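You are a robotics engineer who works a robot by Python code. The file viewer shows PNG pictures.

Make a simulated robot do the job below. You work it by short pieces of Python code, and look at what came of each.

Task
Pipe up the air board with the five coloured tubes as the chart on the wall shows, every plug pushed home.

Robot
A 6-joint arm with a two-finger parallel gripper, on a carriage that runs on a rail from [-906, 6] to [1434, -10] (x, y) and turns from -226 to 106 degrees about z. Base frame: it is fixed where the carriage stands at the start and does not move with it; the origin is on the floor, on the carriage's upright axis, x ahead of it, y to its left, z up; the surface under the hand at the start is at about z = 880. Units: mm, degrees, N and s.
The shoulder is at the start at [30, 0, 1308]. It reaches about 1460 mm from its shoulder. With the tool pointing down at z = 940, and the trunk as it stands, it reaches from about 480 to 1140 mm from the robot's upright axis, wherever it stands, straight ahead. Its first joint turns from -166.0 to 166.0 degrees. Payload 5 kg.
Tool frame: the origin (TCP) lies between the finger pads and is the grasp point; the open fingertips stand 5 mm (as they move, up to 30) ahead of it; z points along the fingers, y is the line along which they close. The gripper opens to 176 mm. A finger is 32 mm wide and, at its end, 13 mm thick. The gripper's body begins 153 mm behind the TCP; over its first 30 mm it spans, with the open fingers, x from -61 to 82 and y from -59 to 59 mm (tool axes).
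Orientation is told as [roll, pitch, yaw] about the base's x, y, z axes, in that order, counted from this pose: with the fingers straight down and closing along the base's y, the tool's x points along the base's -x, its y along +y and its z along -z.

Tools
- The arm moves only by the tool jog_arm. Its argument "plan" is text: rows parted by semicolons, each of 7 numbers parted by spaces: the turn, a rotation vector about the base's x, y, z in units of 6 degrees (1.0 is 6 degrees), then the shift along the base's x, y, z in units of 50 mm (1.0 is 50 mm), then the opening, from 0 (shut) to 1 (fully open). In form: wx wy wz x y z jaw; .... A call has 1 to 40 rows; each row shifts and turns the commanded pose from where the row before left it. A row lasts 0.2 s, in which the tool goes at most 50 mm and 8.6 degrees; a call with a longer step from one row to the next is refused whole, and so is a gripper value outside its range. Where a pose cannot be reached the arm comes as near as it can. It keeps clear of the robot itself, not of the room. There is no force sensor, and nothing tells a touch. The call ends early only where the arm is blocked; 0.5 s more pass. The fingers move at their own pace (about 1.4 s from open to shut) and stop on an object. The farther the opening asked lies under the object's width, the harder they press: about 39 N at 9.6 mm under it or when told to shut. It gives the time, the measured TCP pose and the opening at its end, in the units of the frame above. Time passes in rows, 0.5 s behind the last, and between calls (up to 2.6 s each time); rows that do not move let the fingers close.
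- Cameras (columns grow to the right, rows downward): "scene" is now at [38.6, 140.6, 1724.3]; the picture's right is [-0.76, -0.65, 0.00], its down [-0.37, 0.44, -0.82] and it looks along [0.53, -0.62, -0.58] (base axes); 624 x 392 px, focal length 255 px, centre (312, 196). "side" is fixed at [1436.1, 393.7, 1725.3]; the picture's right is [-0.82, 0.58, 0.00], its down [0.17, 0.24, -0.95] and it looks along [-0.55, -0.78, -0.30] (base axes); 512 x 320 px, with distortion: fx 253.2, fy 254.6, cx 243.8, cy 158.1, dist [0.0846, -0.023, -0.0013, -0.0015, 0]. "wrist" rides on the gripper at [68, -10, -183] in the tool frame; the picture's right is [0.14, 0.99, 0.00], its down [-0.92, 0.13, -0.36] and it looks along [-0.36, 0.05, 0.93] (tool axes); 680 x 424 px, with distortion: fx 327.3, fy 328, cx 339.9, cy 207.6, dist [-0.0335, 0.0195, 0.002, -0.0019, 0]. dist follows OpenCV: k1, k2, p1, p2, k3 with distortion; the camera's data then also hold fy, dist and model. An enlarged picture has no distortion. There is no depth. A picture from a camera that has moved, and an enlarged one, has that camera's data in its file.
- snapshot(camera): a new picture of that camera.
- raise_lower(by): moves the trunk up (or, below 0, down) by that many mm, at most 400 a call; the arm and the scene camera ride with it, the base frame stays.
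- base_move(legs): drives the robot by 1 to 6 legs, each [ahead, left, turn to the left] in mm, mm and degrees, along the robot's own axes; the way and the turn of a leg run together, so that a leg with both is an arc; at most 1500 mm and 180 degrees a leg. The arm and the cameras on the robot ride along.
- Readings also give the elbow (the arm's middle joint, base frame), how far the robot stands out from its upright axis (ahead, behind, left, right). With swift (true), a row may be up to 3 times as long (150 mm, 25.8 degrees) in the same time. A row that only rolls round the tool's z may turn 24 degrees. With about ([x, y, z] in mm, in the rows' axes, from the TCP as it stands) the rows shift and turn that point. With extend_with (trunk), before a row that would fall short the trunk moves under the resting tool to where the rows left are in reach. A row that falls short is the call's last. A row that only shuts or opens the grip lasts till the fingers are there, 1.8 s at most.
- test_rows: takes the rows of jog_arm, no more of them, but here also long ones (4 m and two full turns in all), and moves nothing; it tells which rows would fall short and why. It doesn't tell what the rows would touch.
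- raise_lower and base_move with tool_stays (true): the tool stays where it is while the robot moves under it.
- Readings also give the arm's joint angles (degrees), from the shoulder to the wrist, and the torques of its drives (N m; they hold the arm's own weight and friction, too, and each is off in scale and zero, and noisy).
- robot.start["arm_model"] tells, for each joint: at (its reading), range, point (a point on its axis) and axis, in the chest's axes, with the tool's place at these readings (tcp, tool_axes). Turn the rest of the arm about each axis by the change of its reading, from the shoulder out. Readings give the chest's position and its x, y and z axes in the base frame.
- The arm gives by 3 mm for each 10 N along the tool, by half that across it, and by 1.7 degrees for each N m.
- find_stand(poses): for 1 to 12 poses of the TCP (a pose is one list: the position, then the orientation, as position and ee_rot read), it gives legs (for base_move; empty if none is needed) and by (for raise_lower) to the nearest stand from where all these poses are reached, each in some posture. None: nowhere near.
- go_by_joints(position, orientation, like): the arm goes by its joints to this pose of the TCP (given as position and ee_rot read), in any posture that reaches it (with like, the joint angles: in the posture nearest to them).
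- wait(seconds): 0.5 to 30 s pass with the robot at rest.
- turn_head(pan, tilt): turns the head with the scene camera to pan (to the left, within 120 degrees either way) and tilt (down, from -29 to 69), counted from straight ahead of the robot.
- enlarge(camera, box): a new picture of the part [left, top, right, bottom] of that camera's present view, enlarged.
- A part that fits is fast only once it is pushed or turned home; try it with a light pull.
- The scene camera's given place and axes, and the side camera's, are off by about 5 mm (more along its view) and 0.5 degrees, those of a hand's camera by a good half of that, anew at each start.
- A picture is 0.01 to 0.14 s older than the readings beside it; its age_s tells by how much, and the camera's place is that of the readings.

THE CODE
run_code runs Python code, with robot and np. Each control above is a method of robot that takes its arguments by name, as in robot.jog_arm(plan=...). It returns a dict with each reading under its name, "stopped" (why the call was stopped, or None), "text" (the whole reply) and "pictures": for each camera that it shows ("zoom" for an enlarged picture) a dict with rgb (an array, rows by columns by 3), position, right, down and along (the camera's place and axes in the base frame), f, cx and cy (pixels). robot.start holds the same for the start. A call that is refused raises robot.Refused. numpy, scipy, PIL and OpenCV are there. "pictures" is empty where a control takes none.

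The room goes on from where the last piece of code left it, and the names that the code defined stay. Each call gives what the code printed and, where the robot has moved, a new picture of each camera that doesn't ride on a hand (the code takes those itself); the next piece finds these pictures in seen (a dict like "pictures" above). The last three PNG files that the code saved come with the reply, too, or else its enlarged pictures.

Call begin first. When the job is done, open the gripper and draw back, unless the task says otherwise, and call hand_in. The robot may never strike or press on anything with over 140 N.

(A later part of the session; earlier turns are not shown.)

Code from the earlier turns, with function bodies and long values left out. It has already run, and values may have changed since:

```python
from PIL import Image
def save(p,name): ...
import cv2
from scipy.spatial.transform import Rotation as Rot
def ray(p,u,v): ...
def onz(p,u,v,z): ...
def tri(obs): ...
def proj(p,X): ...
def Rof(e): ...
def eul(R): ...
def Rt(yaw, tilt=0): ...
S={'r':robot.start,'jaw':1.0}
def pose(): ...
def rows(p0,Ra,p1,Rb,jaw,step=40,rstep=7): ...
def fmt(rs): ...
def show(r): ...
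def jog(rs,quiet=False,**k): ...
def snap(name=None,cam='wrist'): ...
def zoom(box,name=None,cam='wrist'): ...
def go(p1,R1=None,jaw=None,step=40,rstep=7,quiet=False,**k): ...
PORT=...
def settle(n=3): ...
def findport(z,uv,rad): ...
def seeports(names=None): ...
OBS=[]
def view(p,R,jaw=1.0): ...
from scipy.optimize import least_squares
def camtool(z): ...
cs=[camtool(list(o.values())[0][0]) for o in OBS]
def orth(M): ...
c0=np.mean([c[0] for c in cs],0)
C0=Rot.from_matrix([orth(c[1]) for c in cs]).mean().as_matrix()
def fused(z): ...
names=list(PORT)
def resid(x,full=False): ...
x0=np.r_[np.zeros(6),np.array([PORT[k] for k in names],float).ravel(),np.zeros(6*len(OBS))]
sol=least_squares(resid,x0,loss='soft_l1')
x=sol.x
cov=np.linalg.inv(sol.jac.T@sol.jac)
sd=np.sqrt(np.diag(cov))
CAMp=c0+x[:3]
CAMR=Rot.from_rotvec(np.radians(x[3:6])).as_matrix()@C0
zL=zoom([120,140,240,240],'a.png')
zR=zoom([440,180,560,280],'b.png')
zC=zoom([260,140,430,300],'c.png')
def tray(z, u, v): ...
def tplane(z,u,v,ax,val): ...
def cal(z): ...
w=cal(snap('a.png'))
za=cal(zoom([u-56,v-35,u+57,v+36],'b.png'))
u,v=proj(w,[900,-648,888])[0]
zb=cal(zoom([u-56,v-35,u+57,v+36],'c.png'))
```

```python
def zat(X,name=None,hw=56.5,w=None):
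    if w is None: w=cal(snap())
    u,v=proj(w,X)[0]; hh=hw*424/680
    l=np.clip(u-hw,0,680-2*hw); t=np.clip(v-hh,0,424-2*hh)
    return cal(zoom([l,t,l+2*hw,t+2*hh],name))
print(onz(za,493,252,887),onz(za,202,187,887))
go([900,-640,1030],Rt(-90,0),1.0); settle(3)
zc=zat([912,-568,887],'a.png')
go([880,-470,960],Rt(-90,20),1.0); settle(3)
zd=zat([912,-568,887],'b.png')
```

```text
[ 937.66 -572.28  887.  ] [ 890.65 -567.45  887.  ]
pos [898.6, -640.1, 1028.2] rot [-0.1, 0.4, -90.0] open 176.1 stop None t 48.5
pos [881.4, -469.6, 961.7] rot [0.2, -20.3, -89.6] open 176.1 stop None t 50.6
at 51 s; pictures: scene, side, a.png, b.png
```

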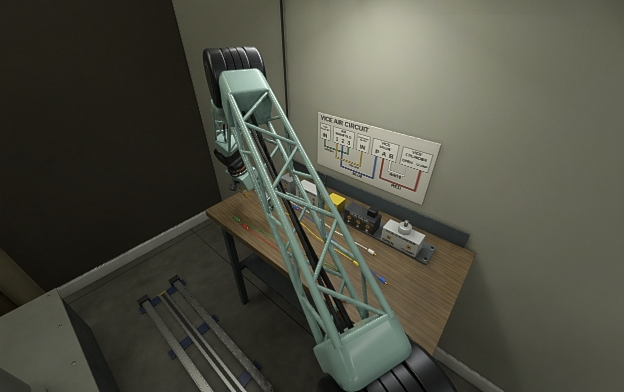

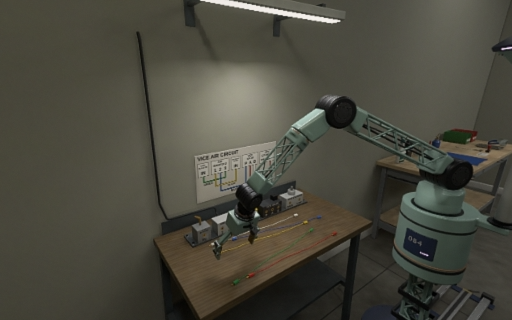

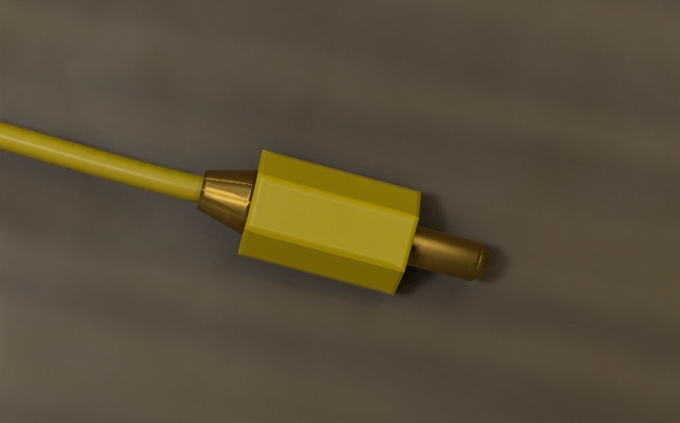

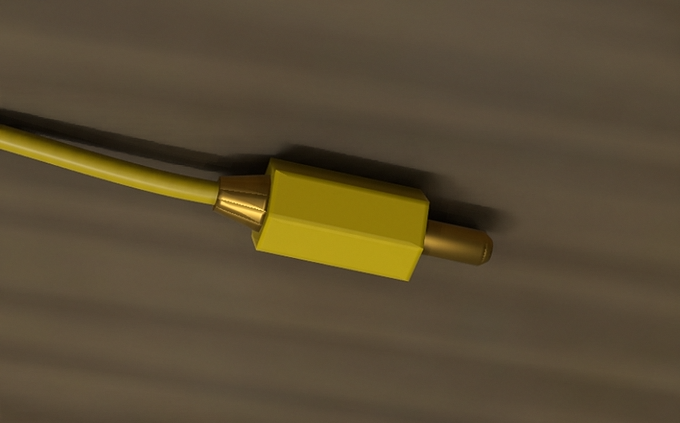

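```python
pts={'tip':[(za,493,252),(zc,487,264),(zd,492,248)],'junc':[(za,202,187),(zc,200,189),(zd,217,191)],
'rear top near':[(za,254,195),(zc,258,174),(zd,266,220)],'front top near':[(za,420,229),(zc,418,217),(zd,423,247)],
'rear top far':[(za,244,239),(zc,245,229),(zd,255,251)],'front top far':[(za,407,274),(zc,404,271),(zd,410,281)],
'rear side near':[(za,263,154),(zc,263,150),(zd,275,177)],'front side near':[(za,426,190),(zc,420,193),(zd,429,205)]}
T={}
for k,o in pts.items():
    T[k],e=tri(o); print(k,T[k],e)
ax=(T['tip']-T['junc']); print(np.linalg.norm(ax)); ax/=np.linalg.norm(ax)
for k in T: d=T[k]-T['tip']; print(k,d@ax,np.linalg.norm(d-(d@ax)*ax))
print(np.linalg.norm(onz(zc,263,150,887)-onz(zc,238,254,887)), np.linalg.norm(onz(zc,440,233,887)-onz(zc,430,271,887)))
print(tri([(za,0,139),(zc,0,137),(zd,0,139)]))
```

```text
tip [ 937.95 -572.02  886.96] [0.39 0.71 1.03]
junc [ 890.81 -567.21  886.97] [0.29 0.84 1.02]
rear top near [ 898.97 -564.07  895.29] [0.4  0.45 0.77]
front top near [ 924.94 -566.75  894.06] [0.34 0.72 0.96]
rear top far [ 898.3  -572.06  894.55] [0.23 0.6  0.83]
front top far [ 924.23 -574.71  894.19] [0.34 0.82 1.15]
rear side near [ 899.59 -560.1   888.97] [0.27 0.63 0.84]
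front side near [ 925.43 -562.93  887.89] [0.06 0.85 0.9 ]
47.379925344584585
tip 0.0 0.0
junc -47.37992534458459 7.160723556221906e-15
rear top near -39.590786759362004 9.207107258468847
front top near -13.4785939713462 8.108124536041
rear top far -39.44407519770777 8.601850442848098
front top far -13.38260246431117 8.294456964851591
rear side near -39.375440580403044 8.207864013659739
front side near -13.38098641228152 7.8239319341684554
15.834931550249365 5.871047344554913
(array([ 857.15, -564.18,  884.5 ]), array([1.36, 0.53, 1.67]))
at 51 s; pictures: none, as the robot has not moved
```

```python
def rd():
    z=snap(); return fused(z)
p,R=pose()
go([377,-442,1000],Rt(-180,0),40/176)
for i in range(6):
    r=robot.wait(seconds=0.5); S['r']=r; p,R=rd(); print(r['position'],r['ee_rot'],p,eul(R),r['joint angles'])
w=cal(snap('a.png'))
zg=zat([372,-442,887],'b.png')
```

```text
pos [376.8, -443.5, 998.6] rot [-0.5, 0.0, 179.9] open 40.0 stop None t 54.8
[376.9, -443.3, 998.5] [-0.3, -0.2, 179.9] [ 376.52 -442.78  999.18] [ -0.35  -0.22 179.89] [52.0, 38.5, 0.0, 131.6, 0.3, 10.3, 127.8]
[376.9, -443.3, 998.4] [-0.3, -0.3, 179.9] [ 376.43 -442.78  999.16] [ -0.35  -0.27 179.89] [52.0, 38.5, 0.0, 131.6, 0.3, 10.4, 127.8]
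[376.9, -443.3, 998.4] [-0.3, -0.2, 179.9] [ 376.51 -442.78  999.13] [ -0.35  -0.22 179.89] [52.0, 38.5, 0.0, 131.6, 0.3, 10.3, 127.8]
[376.9, -443.3, 998.4] [-0.3, -0.2, 179.9] [ 376.51 -442.78  999.13] [ -0.35  -0.22 179.89] [52.0, 38.5, 0.0, 131.6, 0.3, 10.3, 127.8]
[376.9, -443.3, 998.4] [-0.3, -0.2, 179.9] [ 376.51 -442.78  999.13] [ -0.35  -0.22 179.89] [52.0, 38.5, 0.0, 131.6, 0.3, 10.3, 127.8]
[376.9, -443.3, 998.5] [-0.3, -0.2, 179.9] [ 376.51 -442.78  999.18] [ -0.35  -0.22 179.89] [52.0, 38.5, 0.0, 131.6, 0.3, 10.3, 127.8]
at 58 s; pictures: scene, side, a.png, b.png
```

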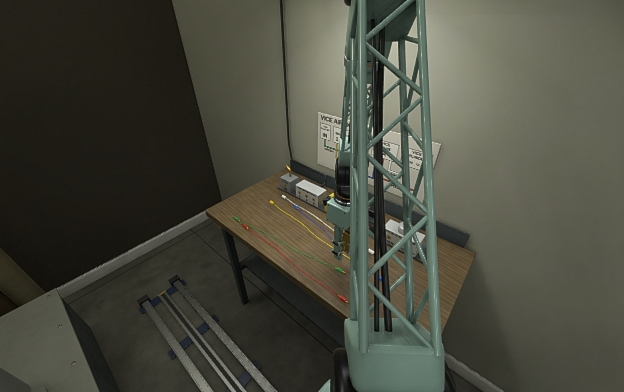

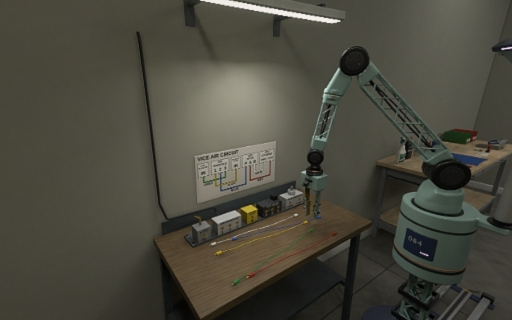

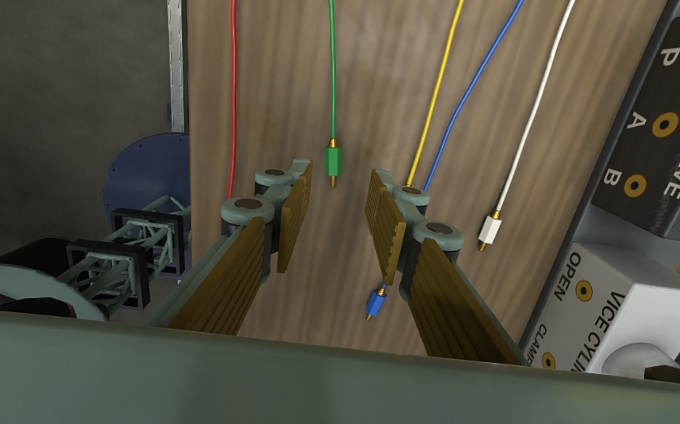

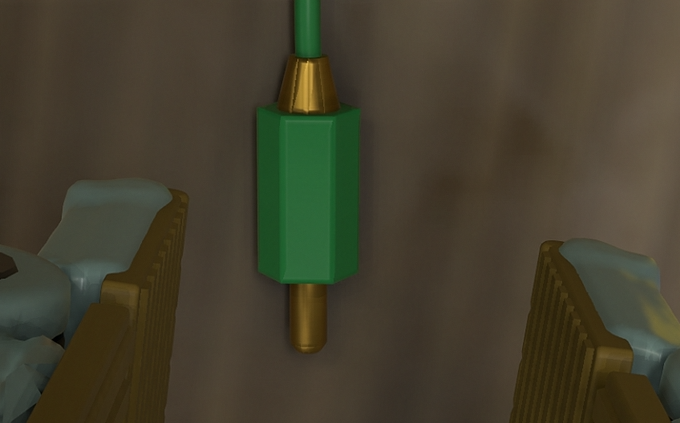

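```python
def plugpts(F,a,roll=0):
    a=np.array(a,float)/np.linalg.norm(a); up=np.array([0,0,1.]); s=np.cross(up,a); s/=np.linalg.norm(s); up=np.cross(a,s)
    def ring(t,r,n,ph=0): 
        an=np.radians(ph)+np.arange(n)*2*np.pi/n; return F+t*a+r*(np.outer(np.cos(an),s)+np.outer(np.sin(an),up))
    return dict(body=np.r_[ring(0,7.9,6,roll),ring(-26,7.9,6,roll)],nose=np.r_[ring(0,3,24),ring(12.3,3,24),ring(13.5,2,24)],cone=np.r_[ring(-26,5,24),ring(-34,3,24)])
def hull(z,P): return cv2.convexHull(proj(z,P).astype(np.float32))[:,0,:]
def overlay(z,F,a,name,roll=0,extra=None):
    im=np.ascontiguousarray(np.asarray(z['rgb']).astype(np.uint8)).copy()
    for k,P in plugpts(F,a,roll).items(): cv2.polylines(im,[np.round(hull(z,P)*16).astype(np.int32)],True,(255,0,255),1,cv2.LINE_AA,4)
    if extra is not None:
        for P in extra: cv2.polylines(im,[np.round(proj(z,P)*16).astype(np.int32)],True,(0,255,255),1,cv2.LINE_AA,4)
    Image.fromarray(im).save(name)
def cmask(z,col):
    im=cv2.GaussianBlur(np.asarray(z['rgb']).astype(np.float32),(0,0),1.0); R_,G_,B_=im[...,0],im[...,1],im[...,2]
    return {'G':(G_>1.3*R_)&(G_>1.15*B_)&(G_>30),'B':(B_>1.5*R_)&(B_>1.2*G_)&(B_>40),'R':(R_>2*G_)&(R_>50),
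            'Y':(B_<0.42*G_)&(G_>0.79*R_)&(G_>60),'W':(G_>0.95*R_)&(G_<1.08*R_)&(B_>0.78*R_)&(G_>72)}[col]
def av(yaw): return np.array([np.cos(np.radians(yaw)),np.sin(np.radians(yaw)),0])
def fitplug(z,col,C,yaw,name=None,zc=887.):
    m=cv2.morphologyEx(cmask(z,col).astype(np.uint8),cv2.MORPH_CLOSE,np.ones((3,3),np.uint8))
    sc=z['f']/((np.array(C)-z['position'])@z['along']); k=int(sc*6)|1
    core=cv2.morphologyEx(m,cv2.MORPH_OPEN,cv2.getStructuringElement(cv2.MORPH_ELLIPSE,(k,k)))
    n,lab,st,cen=cv2.connectedComponentsWithStats(core); uv=proj(z,C)[0]
    i=1+np.argmin([np.linalg.norm(cen[j]-uv) for j in range(1,n)])
    m=m&cv2.dilate((lab==i).astype(np.uint8),np.ones((k//2|1,k//2|1),np.uint8))
    c=max(cv2.findContours(m,cv2.RETR_EXTERNAL,cv2.CHAIN_APPROX_NONE)[0],key=len)[::3,0,:].astype(float)
    C=onz(z,*cen[i],zc)
    def res(q):
        F=np.array([q[0],q[1],zc])+13*av(q[2]); H=hull(z,plugpts(F,av(q[2]))['body']).astype(float)
        e=np.roll(H,-1,0)-H; nrm=np.c_[e[:,1],-e[:,0]]; nrm/=np.linalg.norm(nrm,axis=1)[:,None]
        if ((H.mean(0)-H)*nrm).sum(1).mean()>0: nrm=-nrm
        return (((c[:,None,:]-H[None])*nrm[None]).sum(2).max(1)+0.5)/sc
    s=min([least_squares(res,[C[0],C[1],yaw+d],loss='cauchy',f_scale=0.25,diff_step=None,x_scale=[1,1,3],jac=lambda q:np.array([(res(q+h)-res(q-h))/(2*h.sum()) for h in np.diag([.05,.05,.1])]).T) for d in(-20,0,20)],key=lambda s:s.cost)
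    q=s.x; F=np.array([q[0],q[1],zc])+13*av(q[2])
    if name: overlay(z,F,av(q[2]),name)
    print('plug front',F,'yaw %.1f'%q[2],'med res %.2f'%np.median(np.abs(s.fun)))
    return F,q[2]
F,yw=fitplug(zg,'G',[372,-442,887],-180,'a.png')
fitplug(zc,'Y',[912,-568,887],0,'b.png'); fitplug(za,'Y',[912,-568,887],0); fitplug(zd,'Y',[912,-568,887],0);fitplug(zb,'W',[900,-648,887],0,'c.png')
```

```text
plug front [ 361.56 -438.12  887.  ] yaw -172.7 med res 0.07
plug front [ 923.97 -570.73  887.  ] yaw -6.1 med res 0.08
plug front [ 924.62 -571.23  887.  ] yaw -5.9 med res 0.07
plug front [ 925.75 -571.42  887.  ] yaw -6.0 med res 0.22
plug front [ 912.17 -651.06  887.  ] yaw -4.1 med res 0.14
at 58 s; pictures: a.png, b.png, c.png
```

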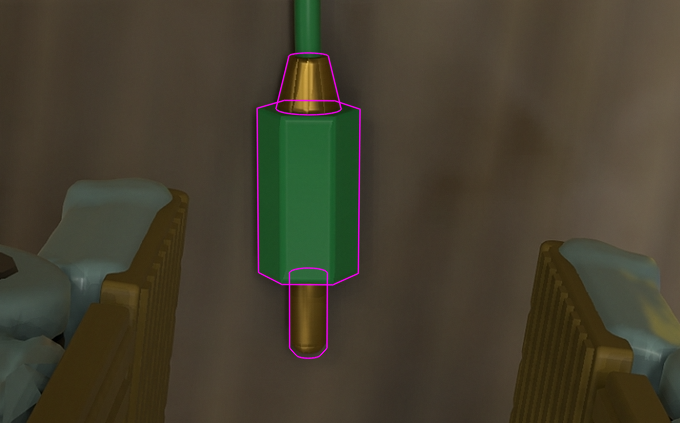

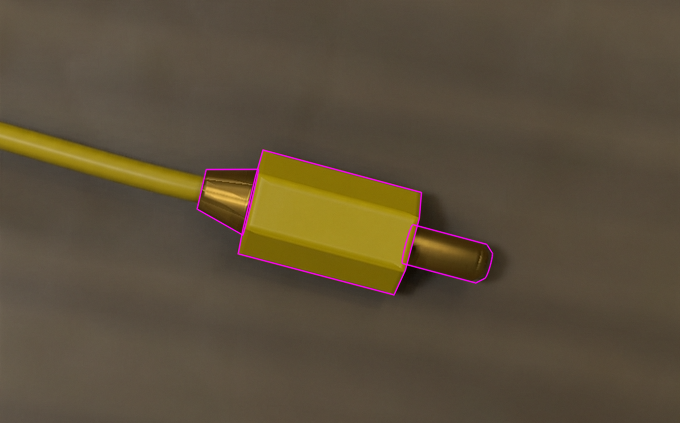

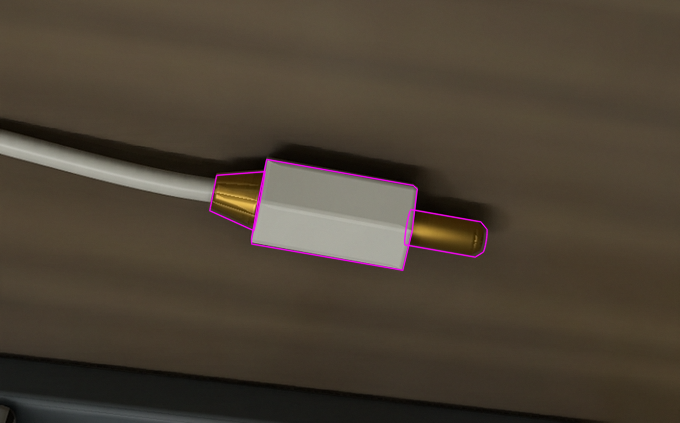

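```python
def plugpts(F,a,roll=0,up=np.array([0,0,1.])):
    a=np.array(a,float)/np.linalg.norm(a); s=np.cross(up,a); s/=np.linalg.norm(s); up=np.cross(a,s)
    def ring(t,r,n,ph=0): 
        an=np.radians(ph)+np.arange(n)*2*np.pi/n; return F+t*a+r*(np.outer(np.cos(an),s)+np.outer(np.sin(an),up))
    return dict(body=np.r_[ring(0,7.9,6,roll),ring(-26,7.9,6,roll)],nose=np.r_[ring(0,3,24),ring(11.9,3,24),ring(13,1.9,24)],cone=np.r_[ring(-26,4.8,24),ring(-34,2.8,24)])
def pose():
    return np.array(S['r']['position'],float),Rof(S['r']['ee_rot'])
def mv(p1,R1=None,jaw=None,step=30,rstep=6,ns=2,tol=None):
    p,R=rd()
    if R1 is None: R1=R
    if jaw is None: jaw=S['jaw']
    S['jaw']=jaw
    rs=rows(p,R,p1,R1,jaw,step,rstep)
    t=robot.test_rows(plan=fmt(rows(p,R,p1,R1,jaw,40,7)[:40]))
    if 'every row is in reach' not in t['text']:
        print('TEST:',t['text']); raise RuntimeError('reach')
    r=jog(rs+[[0,0,0,0,0,0,jaw]]*ns,True)
    if r['stopped']: raise RuntimeError('stopped')
    p,R=rd()
    if tol and (np.linalg.norm(p-p1)>tol or np.degrees(Rot.from_matrix(R1@R.T).magnitude())>0.4):
        jog(rows(p,R,p1,R1,jaw)+[[0,0,0,0,0,0,jaw]]*2,True); p,R=rd()
    print('at',p,eul(R),'open',S['r']['opening'])
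    return p,R
BACK=20.5
g=F-BACK*av(yw)
mv([g[0],g[1],930],Rt(yw),34/176,tol=1.0)
z=zat(F-13*av(yw)); F,yw=fitplug(z,'G',F-13*av(yw),yw,'a.png')
p,R=rd(); print('in tool',R.T@(F-p))
zoom([215,185,265,225],'b.png',cam='side') if False else None
sd_=snap(cam='side'); u,v=proj(sd_,F)[0]; zoom([u-42,v-35,u+43,v+18],'b.png',cam='side')
sc_=snap(cam='scene'); u,v=proj(sc_,F)[0]; zoom([u-52,v-40,u+52,v+25],'c.png',cam='scene');
```

```text
at [ 381.69 -435.09  930.61] [   0.11    0.04 -172.76] open 34.1
plug front [ 360.74 -438.04  887.  ] yaw -172.8 med res 0.09
in tool [-21.19   0.21  43.59]
at 60 s; pictures: scene, side, a.png, b.png, c.png
```

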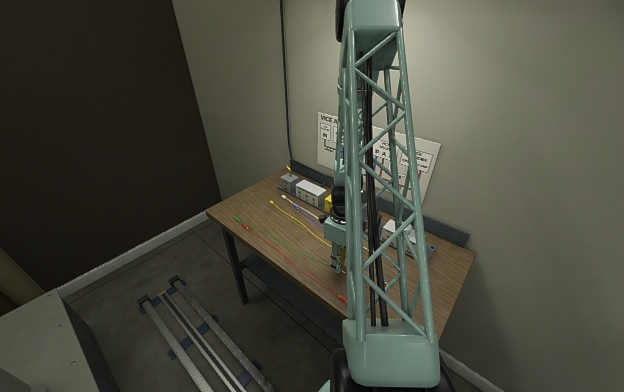

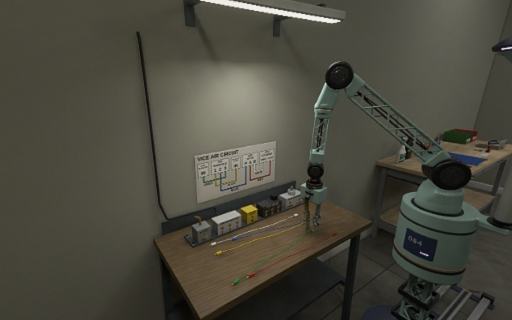

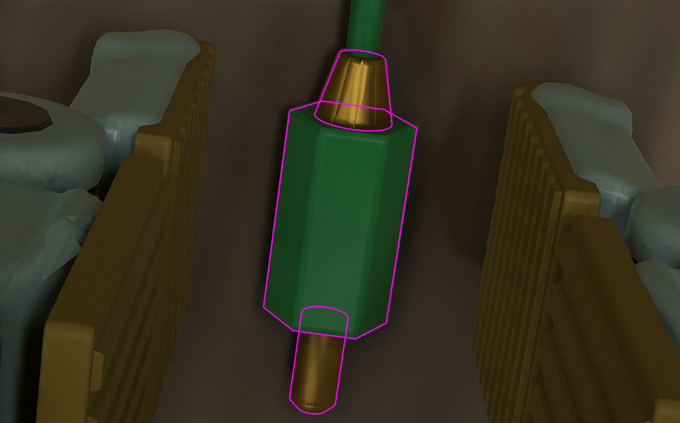

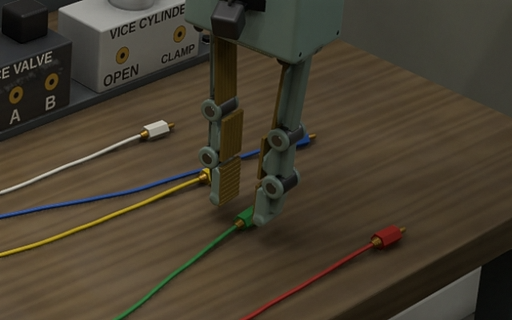

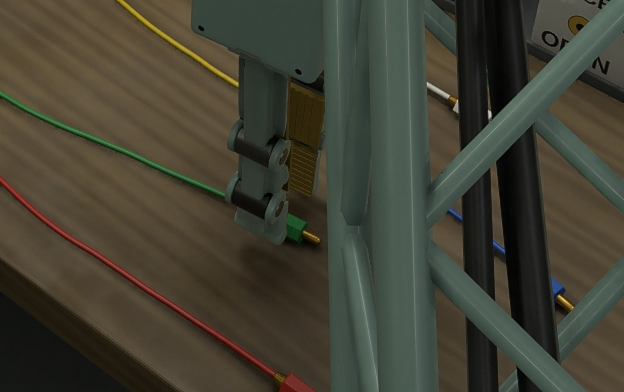

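```python
def ext(X,n1='b.png',n2='c.png',up=10):
    sd_=snap(cam='side'); u,v=proj(sd_,X)[0]; a=zoom([u-42,v-26-up/2,u+43,v+27-up/2],n1,cam='side')
    sc_=snap(cam='scene'); u,v=proj(sc_,X)[0]; b=zoom([u-52,v-32-up/2,u+52,v+33-up/2],n2,cam='scene'); return a,b
g=F-BACK*av(yw)
tq0=S['r']['joint torques']
mv([g[0],g[1],910.5],Rt(yw),step=10,tol=1.0)
print(tq0,S['r']['joint torques'])
z=zat(F-13*av(yw)); F,yw=fitplug(z,'G',F-13*av(yw),yw)
p,R=rd(); Ft=R.T@(F-p); print('in tool',Ft)
S['jaw']=0.0; settle(1); settle(2); show(S['r']); print(S['r']['joint torques'])
z=zat(F-8*av(yw)); overlay(z,F,av(yw),'a.png'); ext(F);
```

```text
at [ 381.56 -435.17  910.76] [  -0.37   -0.2  -172.78] open 34.1
[1.07, -50.35, 1.39, -2.0, 0.35, 0.0, 0.16] [1.18, -51.06, 1.36, -1.26, 0.33, 0.29, 0.13]
plug front [ 361.51 -437.32  887.  ] yaw -172.7 med res 0.05
in tool [-20.09  -0.23  23.83]
pos [381.8, -435.2, 909.7] rot [-0.4, -0.2, -172.8] open 16.0 stop None t 63.0
[1.18, -52.17, 1.37, -1.2, 0.27, 0.17, 0.18]
at 63 s; pictures: scene, side, a.png, b.png, c.png
```

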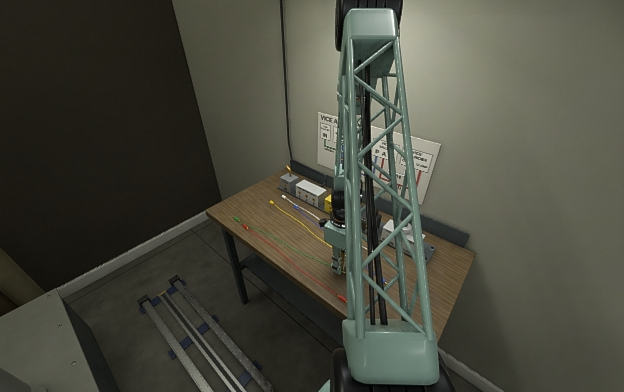

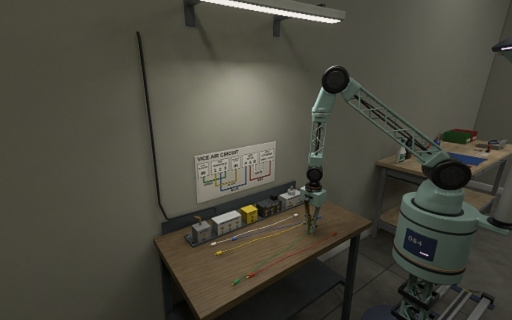

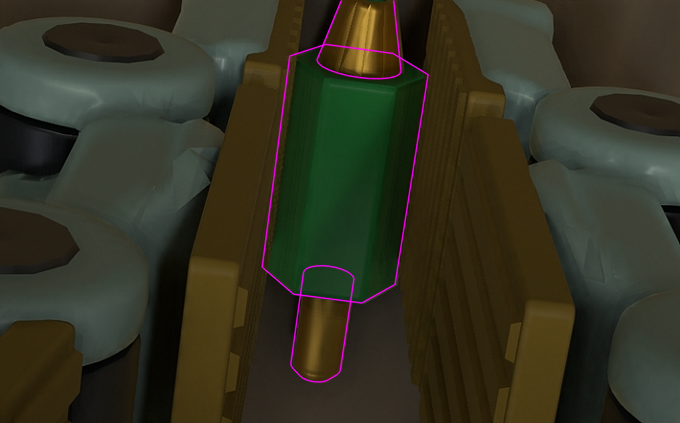

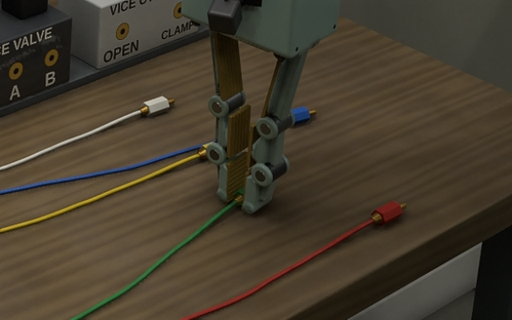

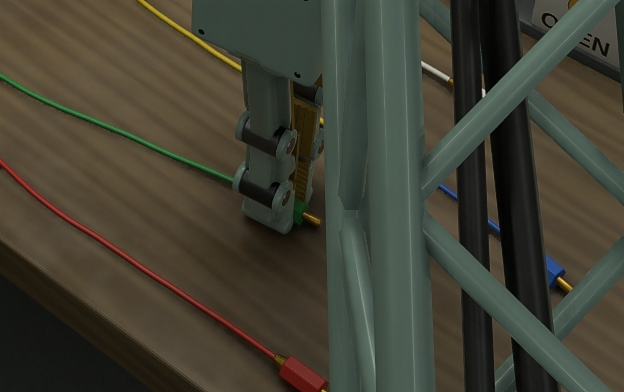

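```python
def intool(z):
    q=dict(z); q.update(position=CAMp,right=CAMR[:,0],down=CAMR[:,1],along=CAMR[:,2]); return q
HB=[287,160,400,231]
def hand(name=None):
    z=intool(zoom(HB)); 
    if name:
        im=np.ascontiguousarray(np.asarray(z['rgb']).astype(np.uint8)).copy()
        for k,P in plugpts(H['F'],H['a'],0,np.array([0,0,-1.])).items(): cv2.polylines(im,[np.round(hull(z,P)*16).astype(np.int32)],True,(255,0,255),1,cv2.LINE_AA,4)
        Image.fromarray(im).save(name)
    return z
H=dict(F=Ft.copy(),a=np.array([-1.,0,0]))
print(proj(intool(snap()),[Ft,Ft+[-13,0,0],Ft+[34,0,0]]))
BY=-90.33
p,R=rd()
mv([p[0]+10,p[1],975],step=20)
mv([560,-540,985],Rt(-130),step=25)
mv([719.5,-620,975],Rt(BY),step=25)
w=snap('a.png'); hand('b.png'); ext(PORT['G2'],'c.png',None);
```

```text
[[335.3  215.22]
 [332.89 231.88]
 [342.06 168.38]]
at [ 391.15 -436.06  973.97] [  -0.33   -0.21 -172.74] open 16.0
at [ 559.72 -539.84  986.89] [  -0.06    0.05 -130.1 ] open 16.0
at [ 718.86 -618.85  974.12] [  0.14  -0.31 -90.19] open 16.0
at 69 s; pictures: scene, side, a.png, b.png, c.png
```

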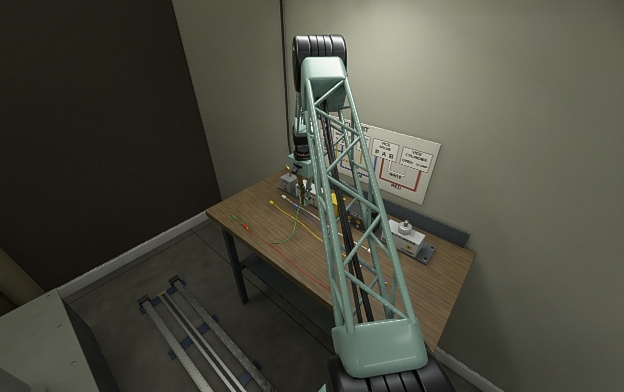

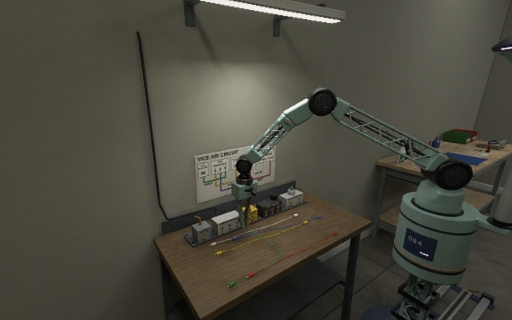

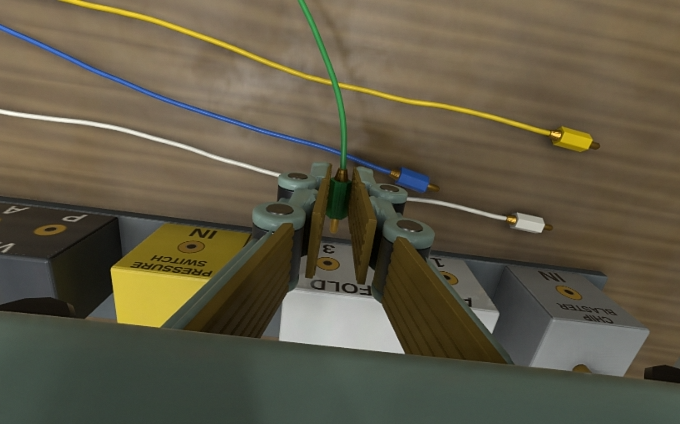

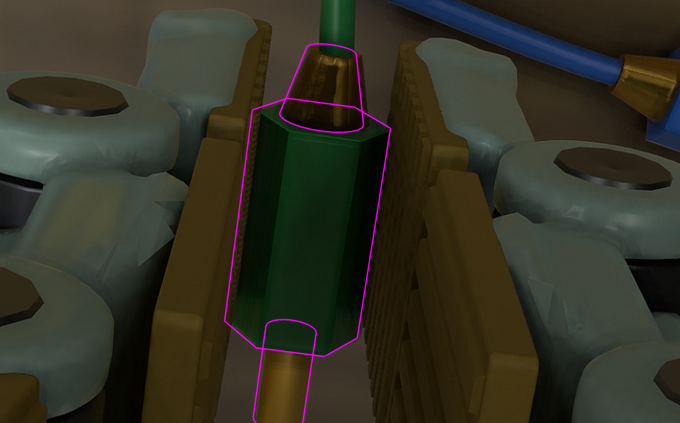

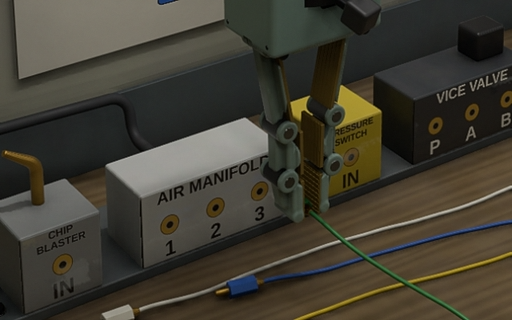

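```python
HB=[283,172,396,243]
NB=av(BY)  # into the board
def locate(verbose=True):
    w,o=seeports2()
    p0,R0_=fused(w)
    def res(e,px=False):
        p=p0+e[:3]; R=Rot.from_rotvec(np.radians(e[3:])).as_matrix()@R0_
        cp=p+R@CAMp; C=R@CAMR; out=[]
        for k,(z,u,v) in o.items():
            q=C.T@(PORT[k]-cp); out+=[(q[0]/q[2]-(u-z['cx'])/z['f'])*327,(q[1]/q[2]-(v-z['cy'])/z['f'])*327]
        if px: return np.array(out)
        return np.r_[np.array(out)/0.06,(e[:3]-S.get('off',0))/S.get('psd',0.6),e[3:]/0.07]
    e=least_squares(res,np.zeros(6),loss='soft_l1').x
    if verbose: print('  ports',list(o),'corr',e,'px %.2f'%(np.abs(res(e,True)).max() if o else -1))
    S['e']=e;S['o']=o
    return p0+e[:3],Rot.from_rotvec(np.radians(e[3:])).as_matrix()@R0_
DONE=set()
def seeports2():
    w=snap(); wc=cal(w); out={}
    for k in PORT:
        if k in DONE: continue
        X=PORT[k]-S.get('off',0)
        if (X-wc['position'])@wc['along']<50: continue
        u,v=proj(wc,X)[0]
        if not(12<u<668 and 15<v<330): continue
        l=np.clip(u-56,0,680-113); t=np.clip(v-35,0,424-71)
        z=zoom([l,t,l+113,t+71]); zc_=cal(z)
        uv=proj(zc_,X)[0]; rad=3.7*z['f']/((X-zc_['position'])@zc_['along'])
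        b=findport(z,uv,rad)
        if b: out[k]=({kk:vv for kk,vv in z.items() if kk!='rgb'},b[1][0],b[1][1])
    return w,out
def rel(k,p,R):
    # nose tip relative to port: (side, depth into the board, up), and plug axis angles
    tip=p+R@(H['F']+13*H['a']); d=tip-PORT[k]; a=R@H['a']; s=np.cross([0,0,1.],NB)
    return np.array([d@s,d@NB,d[2]]),np.degrees([np.arcsin(a@s),np.arcsin(a[2])])
def step(d,rv=(0,0,0),n=1,ns=2):
    rs=[list(np.array(rv)/n/6)+list(np.array(d)/n/50)+[S['jaw']]]*n+[[0,0,0,0,0,0,S['jaw']]]*ns
    r=jog(rs,True); return r
def align(k,depth,it=3,tol=0.3):
    for i in range(it+1):
        p,R=locate(); d,an=rel(k,p,R); print('  tip rel',d,'ang',an)
        if (abs(d[0])<tol and abs(d[2])<tol and abs(d[1]-depth)<1.0 and np.abs(an).max()<0.5) or i==it: break
        a=R@H['a']; dR=Rot.align_vectors([NB],[a])[0] if np.abs(an).max()>0.3 else Rot.identity()
        R1=dR.as_matrix()@R; p1=PORT[k]+depth*NB-R1@(H['F']+13*H['a'])
        step(p1-p,np.degrees(dR.as_rotvec()),n=max(2,int(np.linalg.norm(p1-p)/8)+1))
    return p,R
H['F']=np.array([-20.2,0.1,23.5])
align('G2',-6)
hand('a.png'); ext(PORT['G2']);
```

```text
ports ['G1', 'G2', 'Y2', 'B2'] corr [ 0.77  0.13  0.1  -0.   -0.03  0.01] px 0.05
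  tip rel [ -0.02 -37.81  20.58] ang [0.15 0.31]
  ports ['G1', 'Y1', 'G2', 'Y2', 'B2'] corr [ 0.17  0.34 -0.37  0.   -0.01 -0.02] px 0.04
  tip rel [ 0.29 -5.12 -0.14] ang [0.09 0.23]
at 71 s; pictures: scene, side, a.png, b.png, c.png
```

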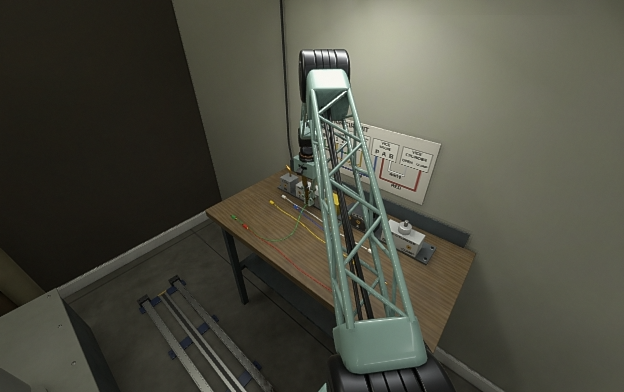

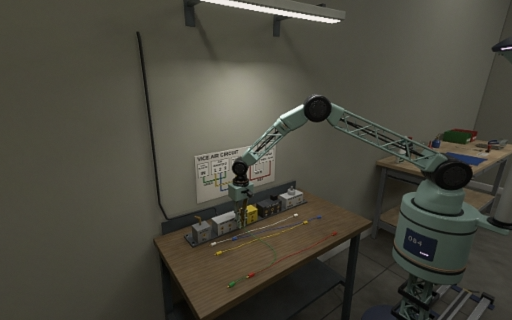

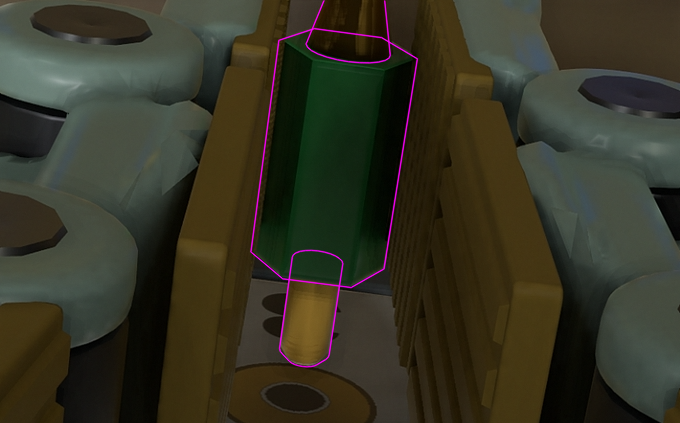

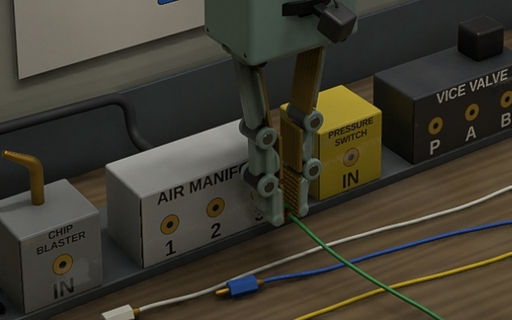

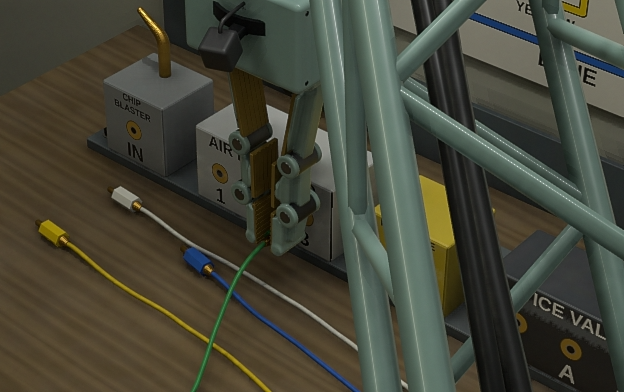

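```python
SIDE=np.cross([0,0,1.],NB)
def adv(k,dd,corr=(0,0)):
    step(dd*NB+corr[0]*SIDE+np.array([0,0,corr[1]]),n=max(1,int(abs(dd)/2)))
    p,R=locate(False); d,an=rel(k,p,R); print('adv %.1f'%dd,'tip',d,'ang',an,'tq',S['r']['joint torques'],'n',len(S['o']),'open',S['r']['opening']); return d
print(S['r']['joint torques'])
d=adv('G2',3.5,(-0.25,0.1)); hand('a.png')
DONE.add('G2')
d=adv('G2',4); hand('b.png')
if d[1]>1.5:
    d=adv('G2',4); hand('c.png')
```

```text
[0.97, -71.98, 1.6, -15.77, 0.18, 0.15, 0.2]
adv 3.5 tip [ 0.32 -2.26 -0.49] ang [ 0.09 -0.53] tq [0.52, -72.35, 1.4, -15.88, 0.25, 0.27, 0.16] n 4 open 16.0
adv 4.0 tip [ 0.04  1.5  -0.73] ang [ 0.09 -0.53] tq [0.82, -72.56, 1.04, -15.61, 0.24, 0.04, 0.15] n 4 open 16.0
adv 4.0 tip [ 0.04  4.06 -0.06] ang [ 0.13 -0.63] tq [4.19, -72.31, 1.38, -16.18, -0.27, -0.45, 0.16] n 4 open 16.0
at 73 s; pictures: scene, side, a.png, b.png, c.png
```

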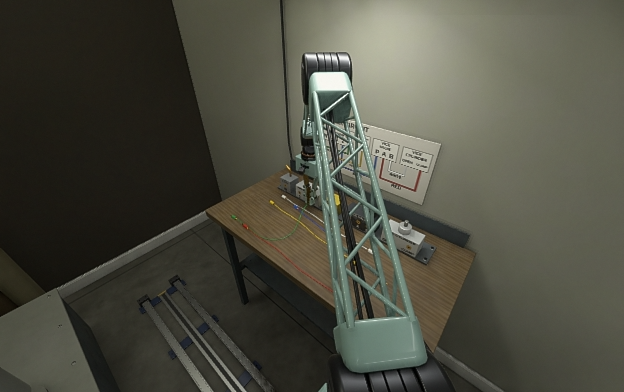

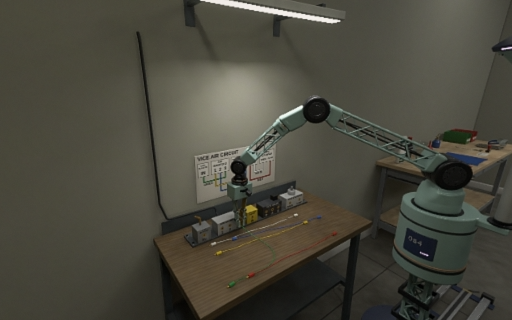

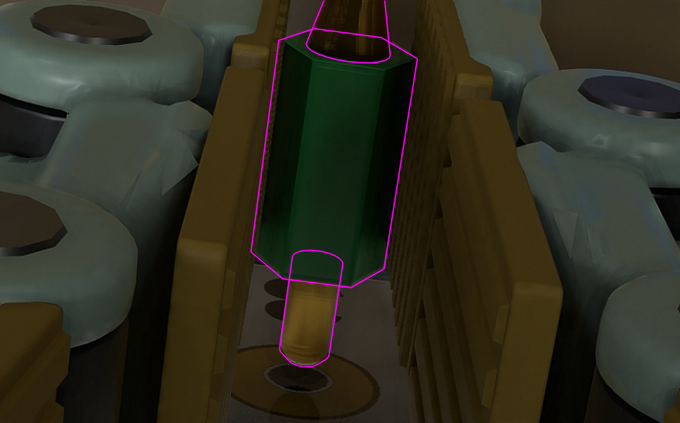

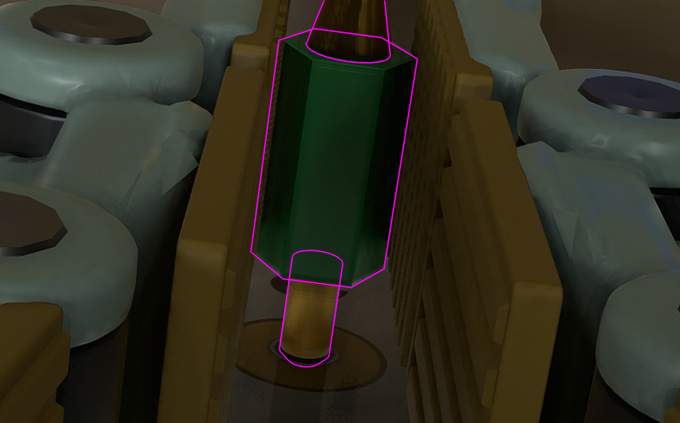

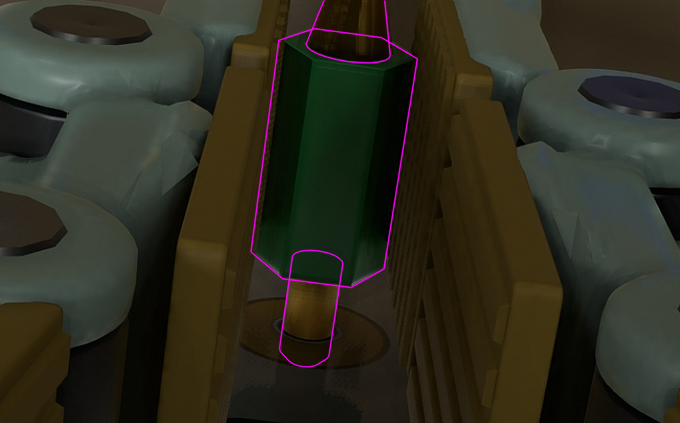

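```python
def force(): 
    r=S['r']; return (r['joint torques'][0]-1.1)/((r['position'][0]-r['chest position'][0]-30)/1000)
for i in range(6):
    d=adv('G2',2.5); print('   F',round(force(),1))
    if i==2: hand('a.png')
    if force()>28 or d[1]>13: break
hand('b.png'); ext(PORT['G2'],None,'c.png');
```

```text
adv 2.5 tip [ 0.05  6.79 -0.05] ang [ 0.05 -0.55] tq [2.71, -72.21, 1.39, -16.8, -0.22, -0.67, 0.12] n 4 open 16.0
   F 2.3
adv 2.5 tip [ 0.07  8.26 -0.09] ang [-0.01 -0.64] tq [5.07, -72.21, 1.52, -18.62, -0.63, -2.11, 0.09] n 4 open 16.0
   F 5.8
adv 2.5 tip [ 0.08  9.43 -0.09] ang [-0.02 -0.82] tq [7.08, -72.92, 1.17, -20.6, -1.36, -3.19, 0.04] n 4 open 16.0
   F 8.7
adv 2.5 tip [ 0.06 12.71 -0.12] ang [-0.06 -0.83] tq [5.45, -73.87, 1.4, -19.64, -0.9, -2.68, 0.05] n 4 open 16.0
   F 6.3
adv 2.5 tip [ 0.04 13.55 -0.14] ang [ 0.01 -0.77] tq [7.52, -73.75, 1.39, -20.77, -1.41, -3.22, 0.07] n 4 open 16.0
   F 9.3
at 77 s; pictures: scene, side, a.png, b.png, c.png
```

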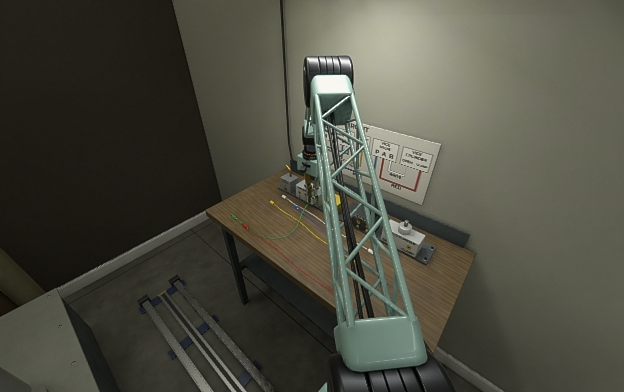

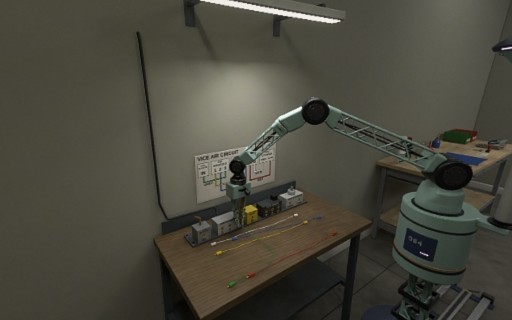

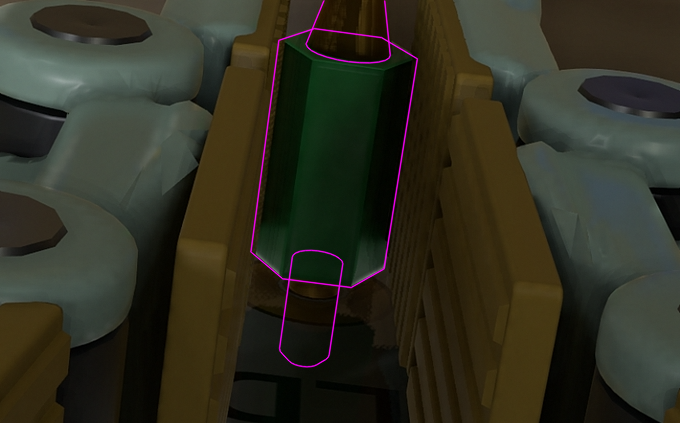

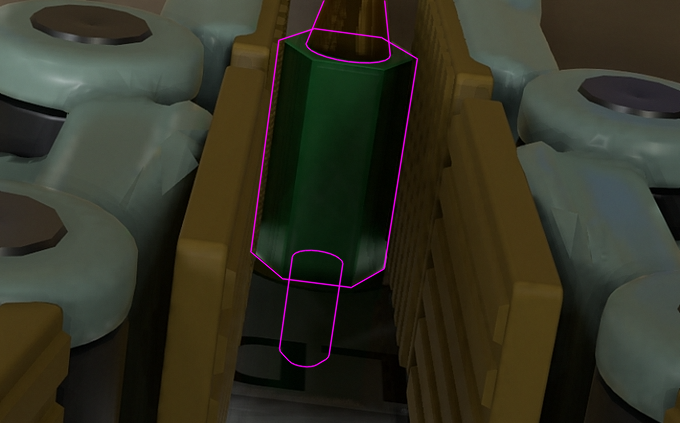

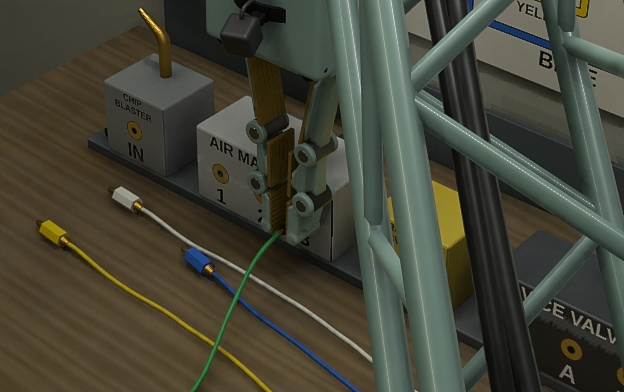

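```python
for i in range(2):
    d=adv('G2',2.0); print('   F',round(force(),1))
hand('a.png')
for i in range(7):
    d=adv('G2',-2.0); print('   F',round(force(),1))
    if force()<-3.5 or d[1]<12: break
hand('b.png');
```

```text
adv 2.0 tip [ 0.03 13.58 -0.18] ang [ 0.06 -1.  ] tq [12.42, -74.89, 1.25, -22.65, -2.63, -4.48, 0.15] n 4 open 16.0
   F 16.4
adv 2.0 tip [ 0.04 13.58 -0.21] ang [-0.01 -1.14] tq [17.54, -75.89, 1.47, -26.78, -3.58, -6.42, 0.09] n 4 open 16.0
   F 23.8
adv -2.0 tip [ 0.02 13.61 -0.19] ang [-0.03 -0.93] tq [14.52, -74.8, 1.46, -23.22, -2.98, -4.61, 0.14] n 4 open 16.0
   F 19.5
adv -2.0 tip [ 0.01 13.62 -0.16] ang [-0.05 -0.77] tq [11.21, -73.88, 1.68, -21.96, -2.06, -3.67, 0.12] n 4 open 16.0
   F 14.7
adv -2.0 tip [ 0.03 13.63 -0.15] ang [-0.06 -0.58] tq [8.06, -72.99, 1.66, -20.69, -1.25, -3.06, 0.15] n 4 open 16.0
   F 10.1
adv -2.0 tip [-0.01 13.62 -0.15] ang [ 0.   -0.32] tq [4.91, -72.07, 1.78, -17.94, -0.51, -1.31, 0.13] n 3 open 16.0
   F 5.5
adv -2.0 tip [-0.01 13.62 -0.11] ang [-0.06 -0.19] tq [-1.12, -73.02, 1.0, -16.56, 0.75, -0.06, 0.13] n 3 open 16.0
   F -3.2
adv -2.0 tip [-0.02 13.55 -0.06] ang [-0.01  0.1 ] tq [-5.03, -71.6, 1.28, -12.37, 1.81, 1.9, 0.19] n 3 open 16.0
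   F -8.9
at 82 s; pictures: scene, side, a.png, b.png
```

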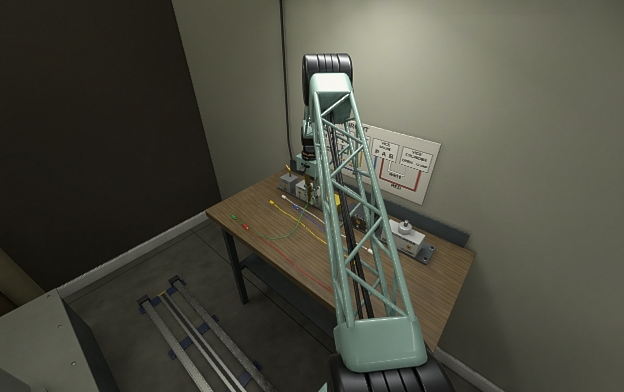

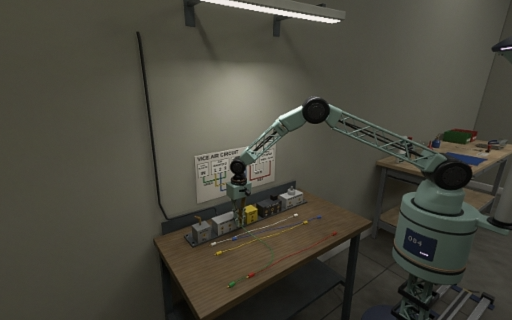

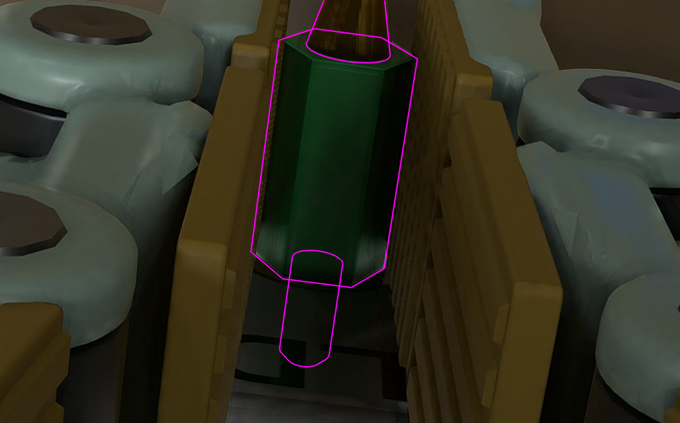

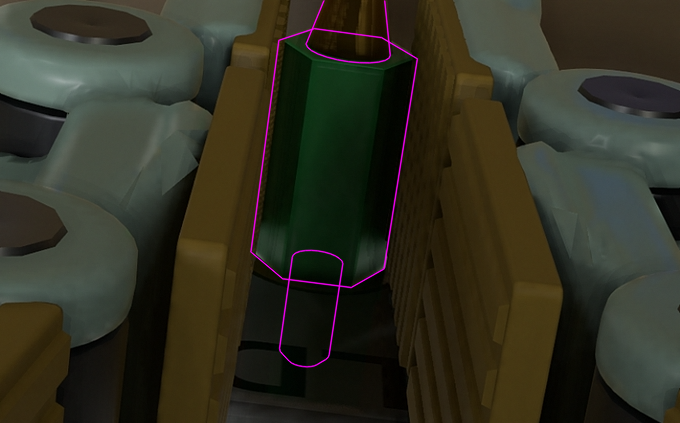

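```python
d=adv('G2',4.0); print(force())
S['jaw']=30/176; settle(1); settle(1)
p,R=rd()
mv(p+[0,2,70],step=20)
z=zat(PORT['G2']-15*NB); overlay(z,PORT['G2'],NB,'a.png')
mv([650,-520,1130],Rt(BY),jaw=1.0)
w=snap('b.png'); zoom([170,180,350,300],'c.png',cam='side');
```

```text
adv 4.0 tip [-0.01 13.52 -0.11] ang [-0.09 -0.3 ] tq [0.13, -73.81, 1.44, -17.8, 0.47, -1.01, 0.1] n 4 open 16.0
-1.4080418057773263
at [ 720.19 -669.37 1023.42] [  0.     0.25 -90.45] open 30.3
at [ 649.16 -520.77 1129.2 ] [  0.15  -0.02 -90.13] open 175.7
at 87 s; pictures: scene, side, a.png, b.png, c.png
```

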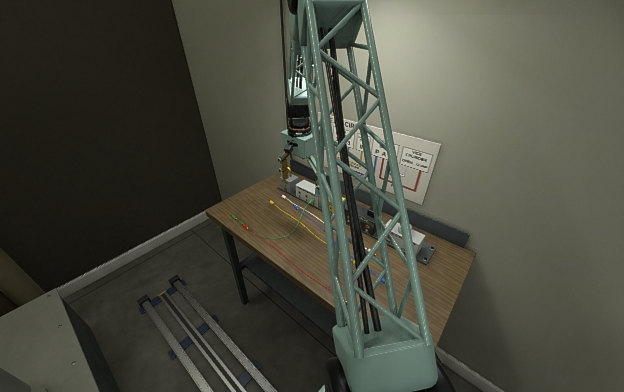

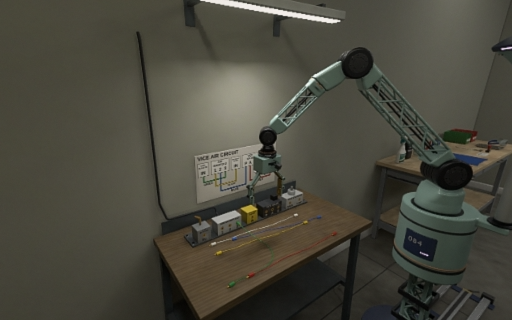

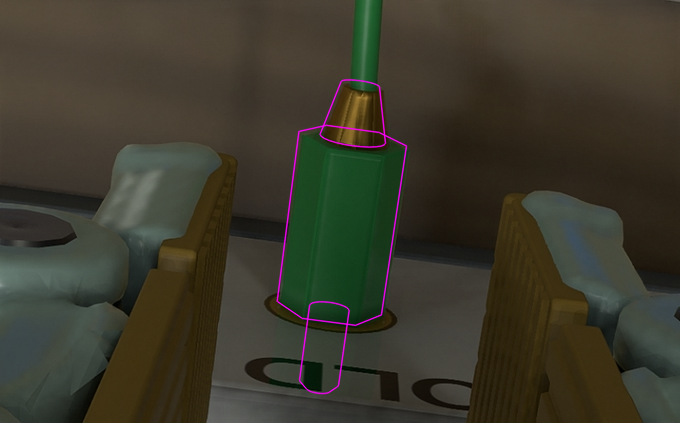

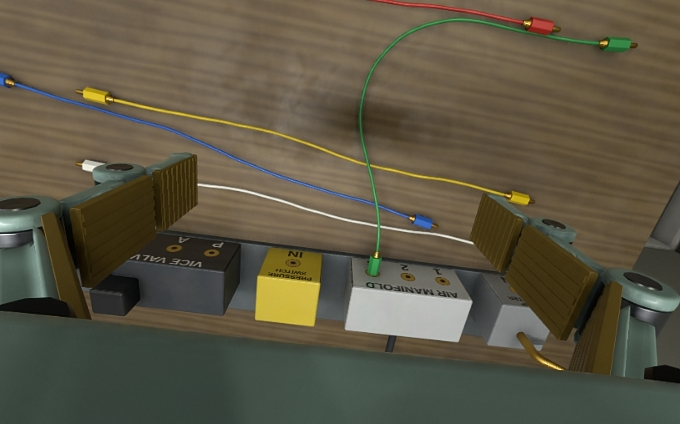

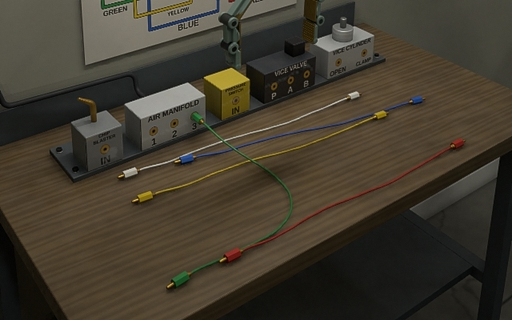

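```python
def fingers(F,yaw,op,z=882):
    a=av(yaw); s=np.cross([0,0,1.],a); g=F-BACK*a; g=np.array([g[0],g[1],z])
    return [np.array([g+sx*16*a+sg*y*s for sx,y in[(-1,op/2),(1,op/2),(1,op/2+13),(-1,op/2+13)]]) for sg in(-1,1)]
def look(col,C,yaw,h=1000,op=28):
    p,R=rd()
    if p[2]<1010: mv([p[0],p[1],1030])
    C=np.array([C[0],C[1],887.]); g=C-5*av(yaw)
    mv([g[0],g[1],max(h,1030)],Rt(yaw),jaw=100/176,step=40,rstep=7)
    z=zat(C); F,yw=fitplug(z,col,C,yaw)
    z=zat(F-15*av(yw),hw=100); overlay(z,F,av(yw),'a.png',extra=fingers(F,yw,op))
    return F,yw
w=cal(snap()); print(onz(w,95,95,887),onz(w,2,80,887))
F,yw=look('Y',onz(w,95,95,887),-178)
snap('b.png');
```

```text
[ 338.59 -508.2   887.  ] [ 229.05 -505.59  887.  ]
at [ 344.14 -507.87 1031.32] [  -0.06   -0.09 -178.32] open 99.5
plug front [ 327.32 -507.05  887.  ] yaw -186.1 med res 0.07
at 91 s; pictures: scene, side, a.png, b.png
```

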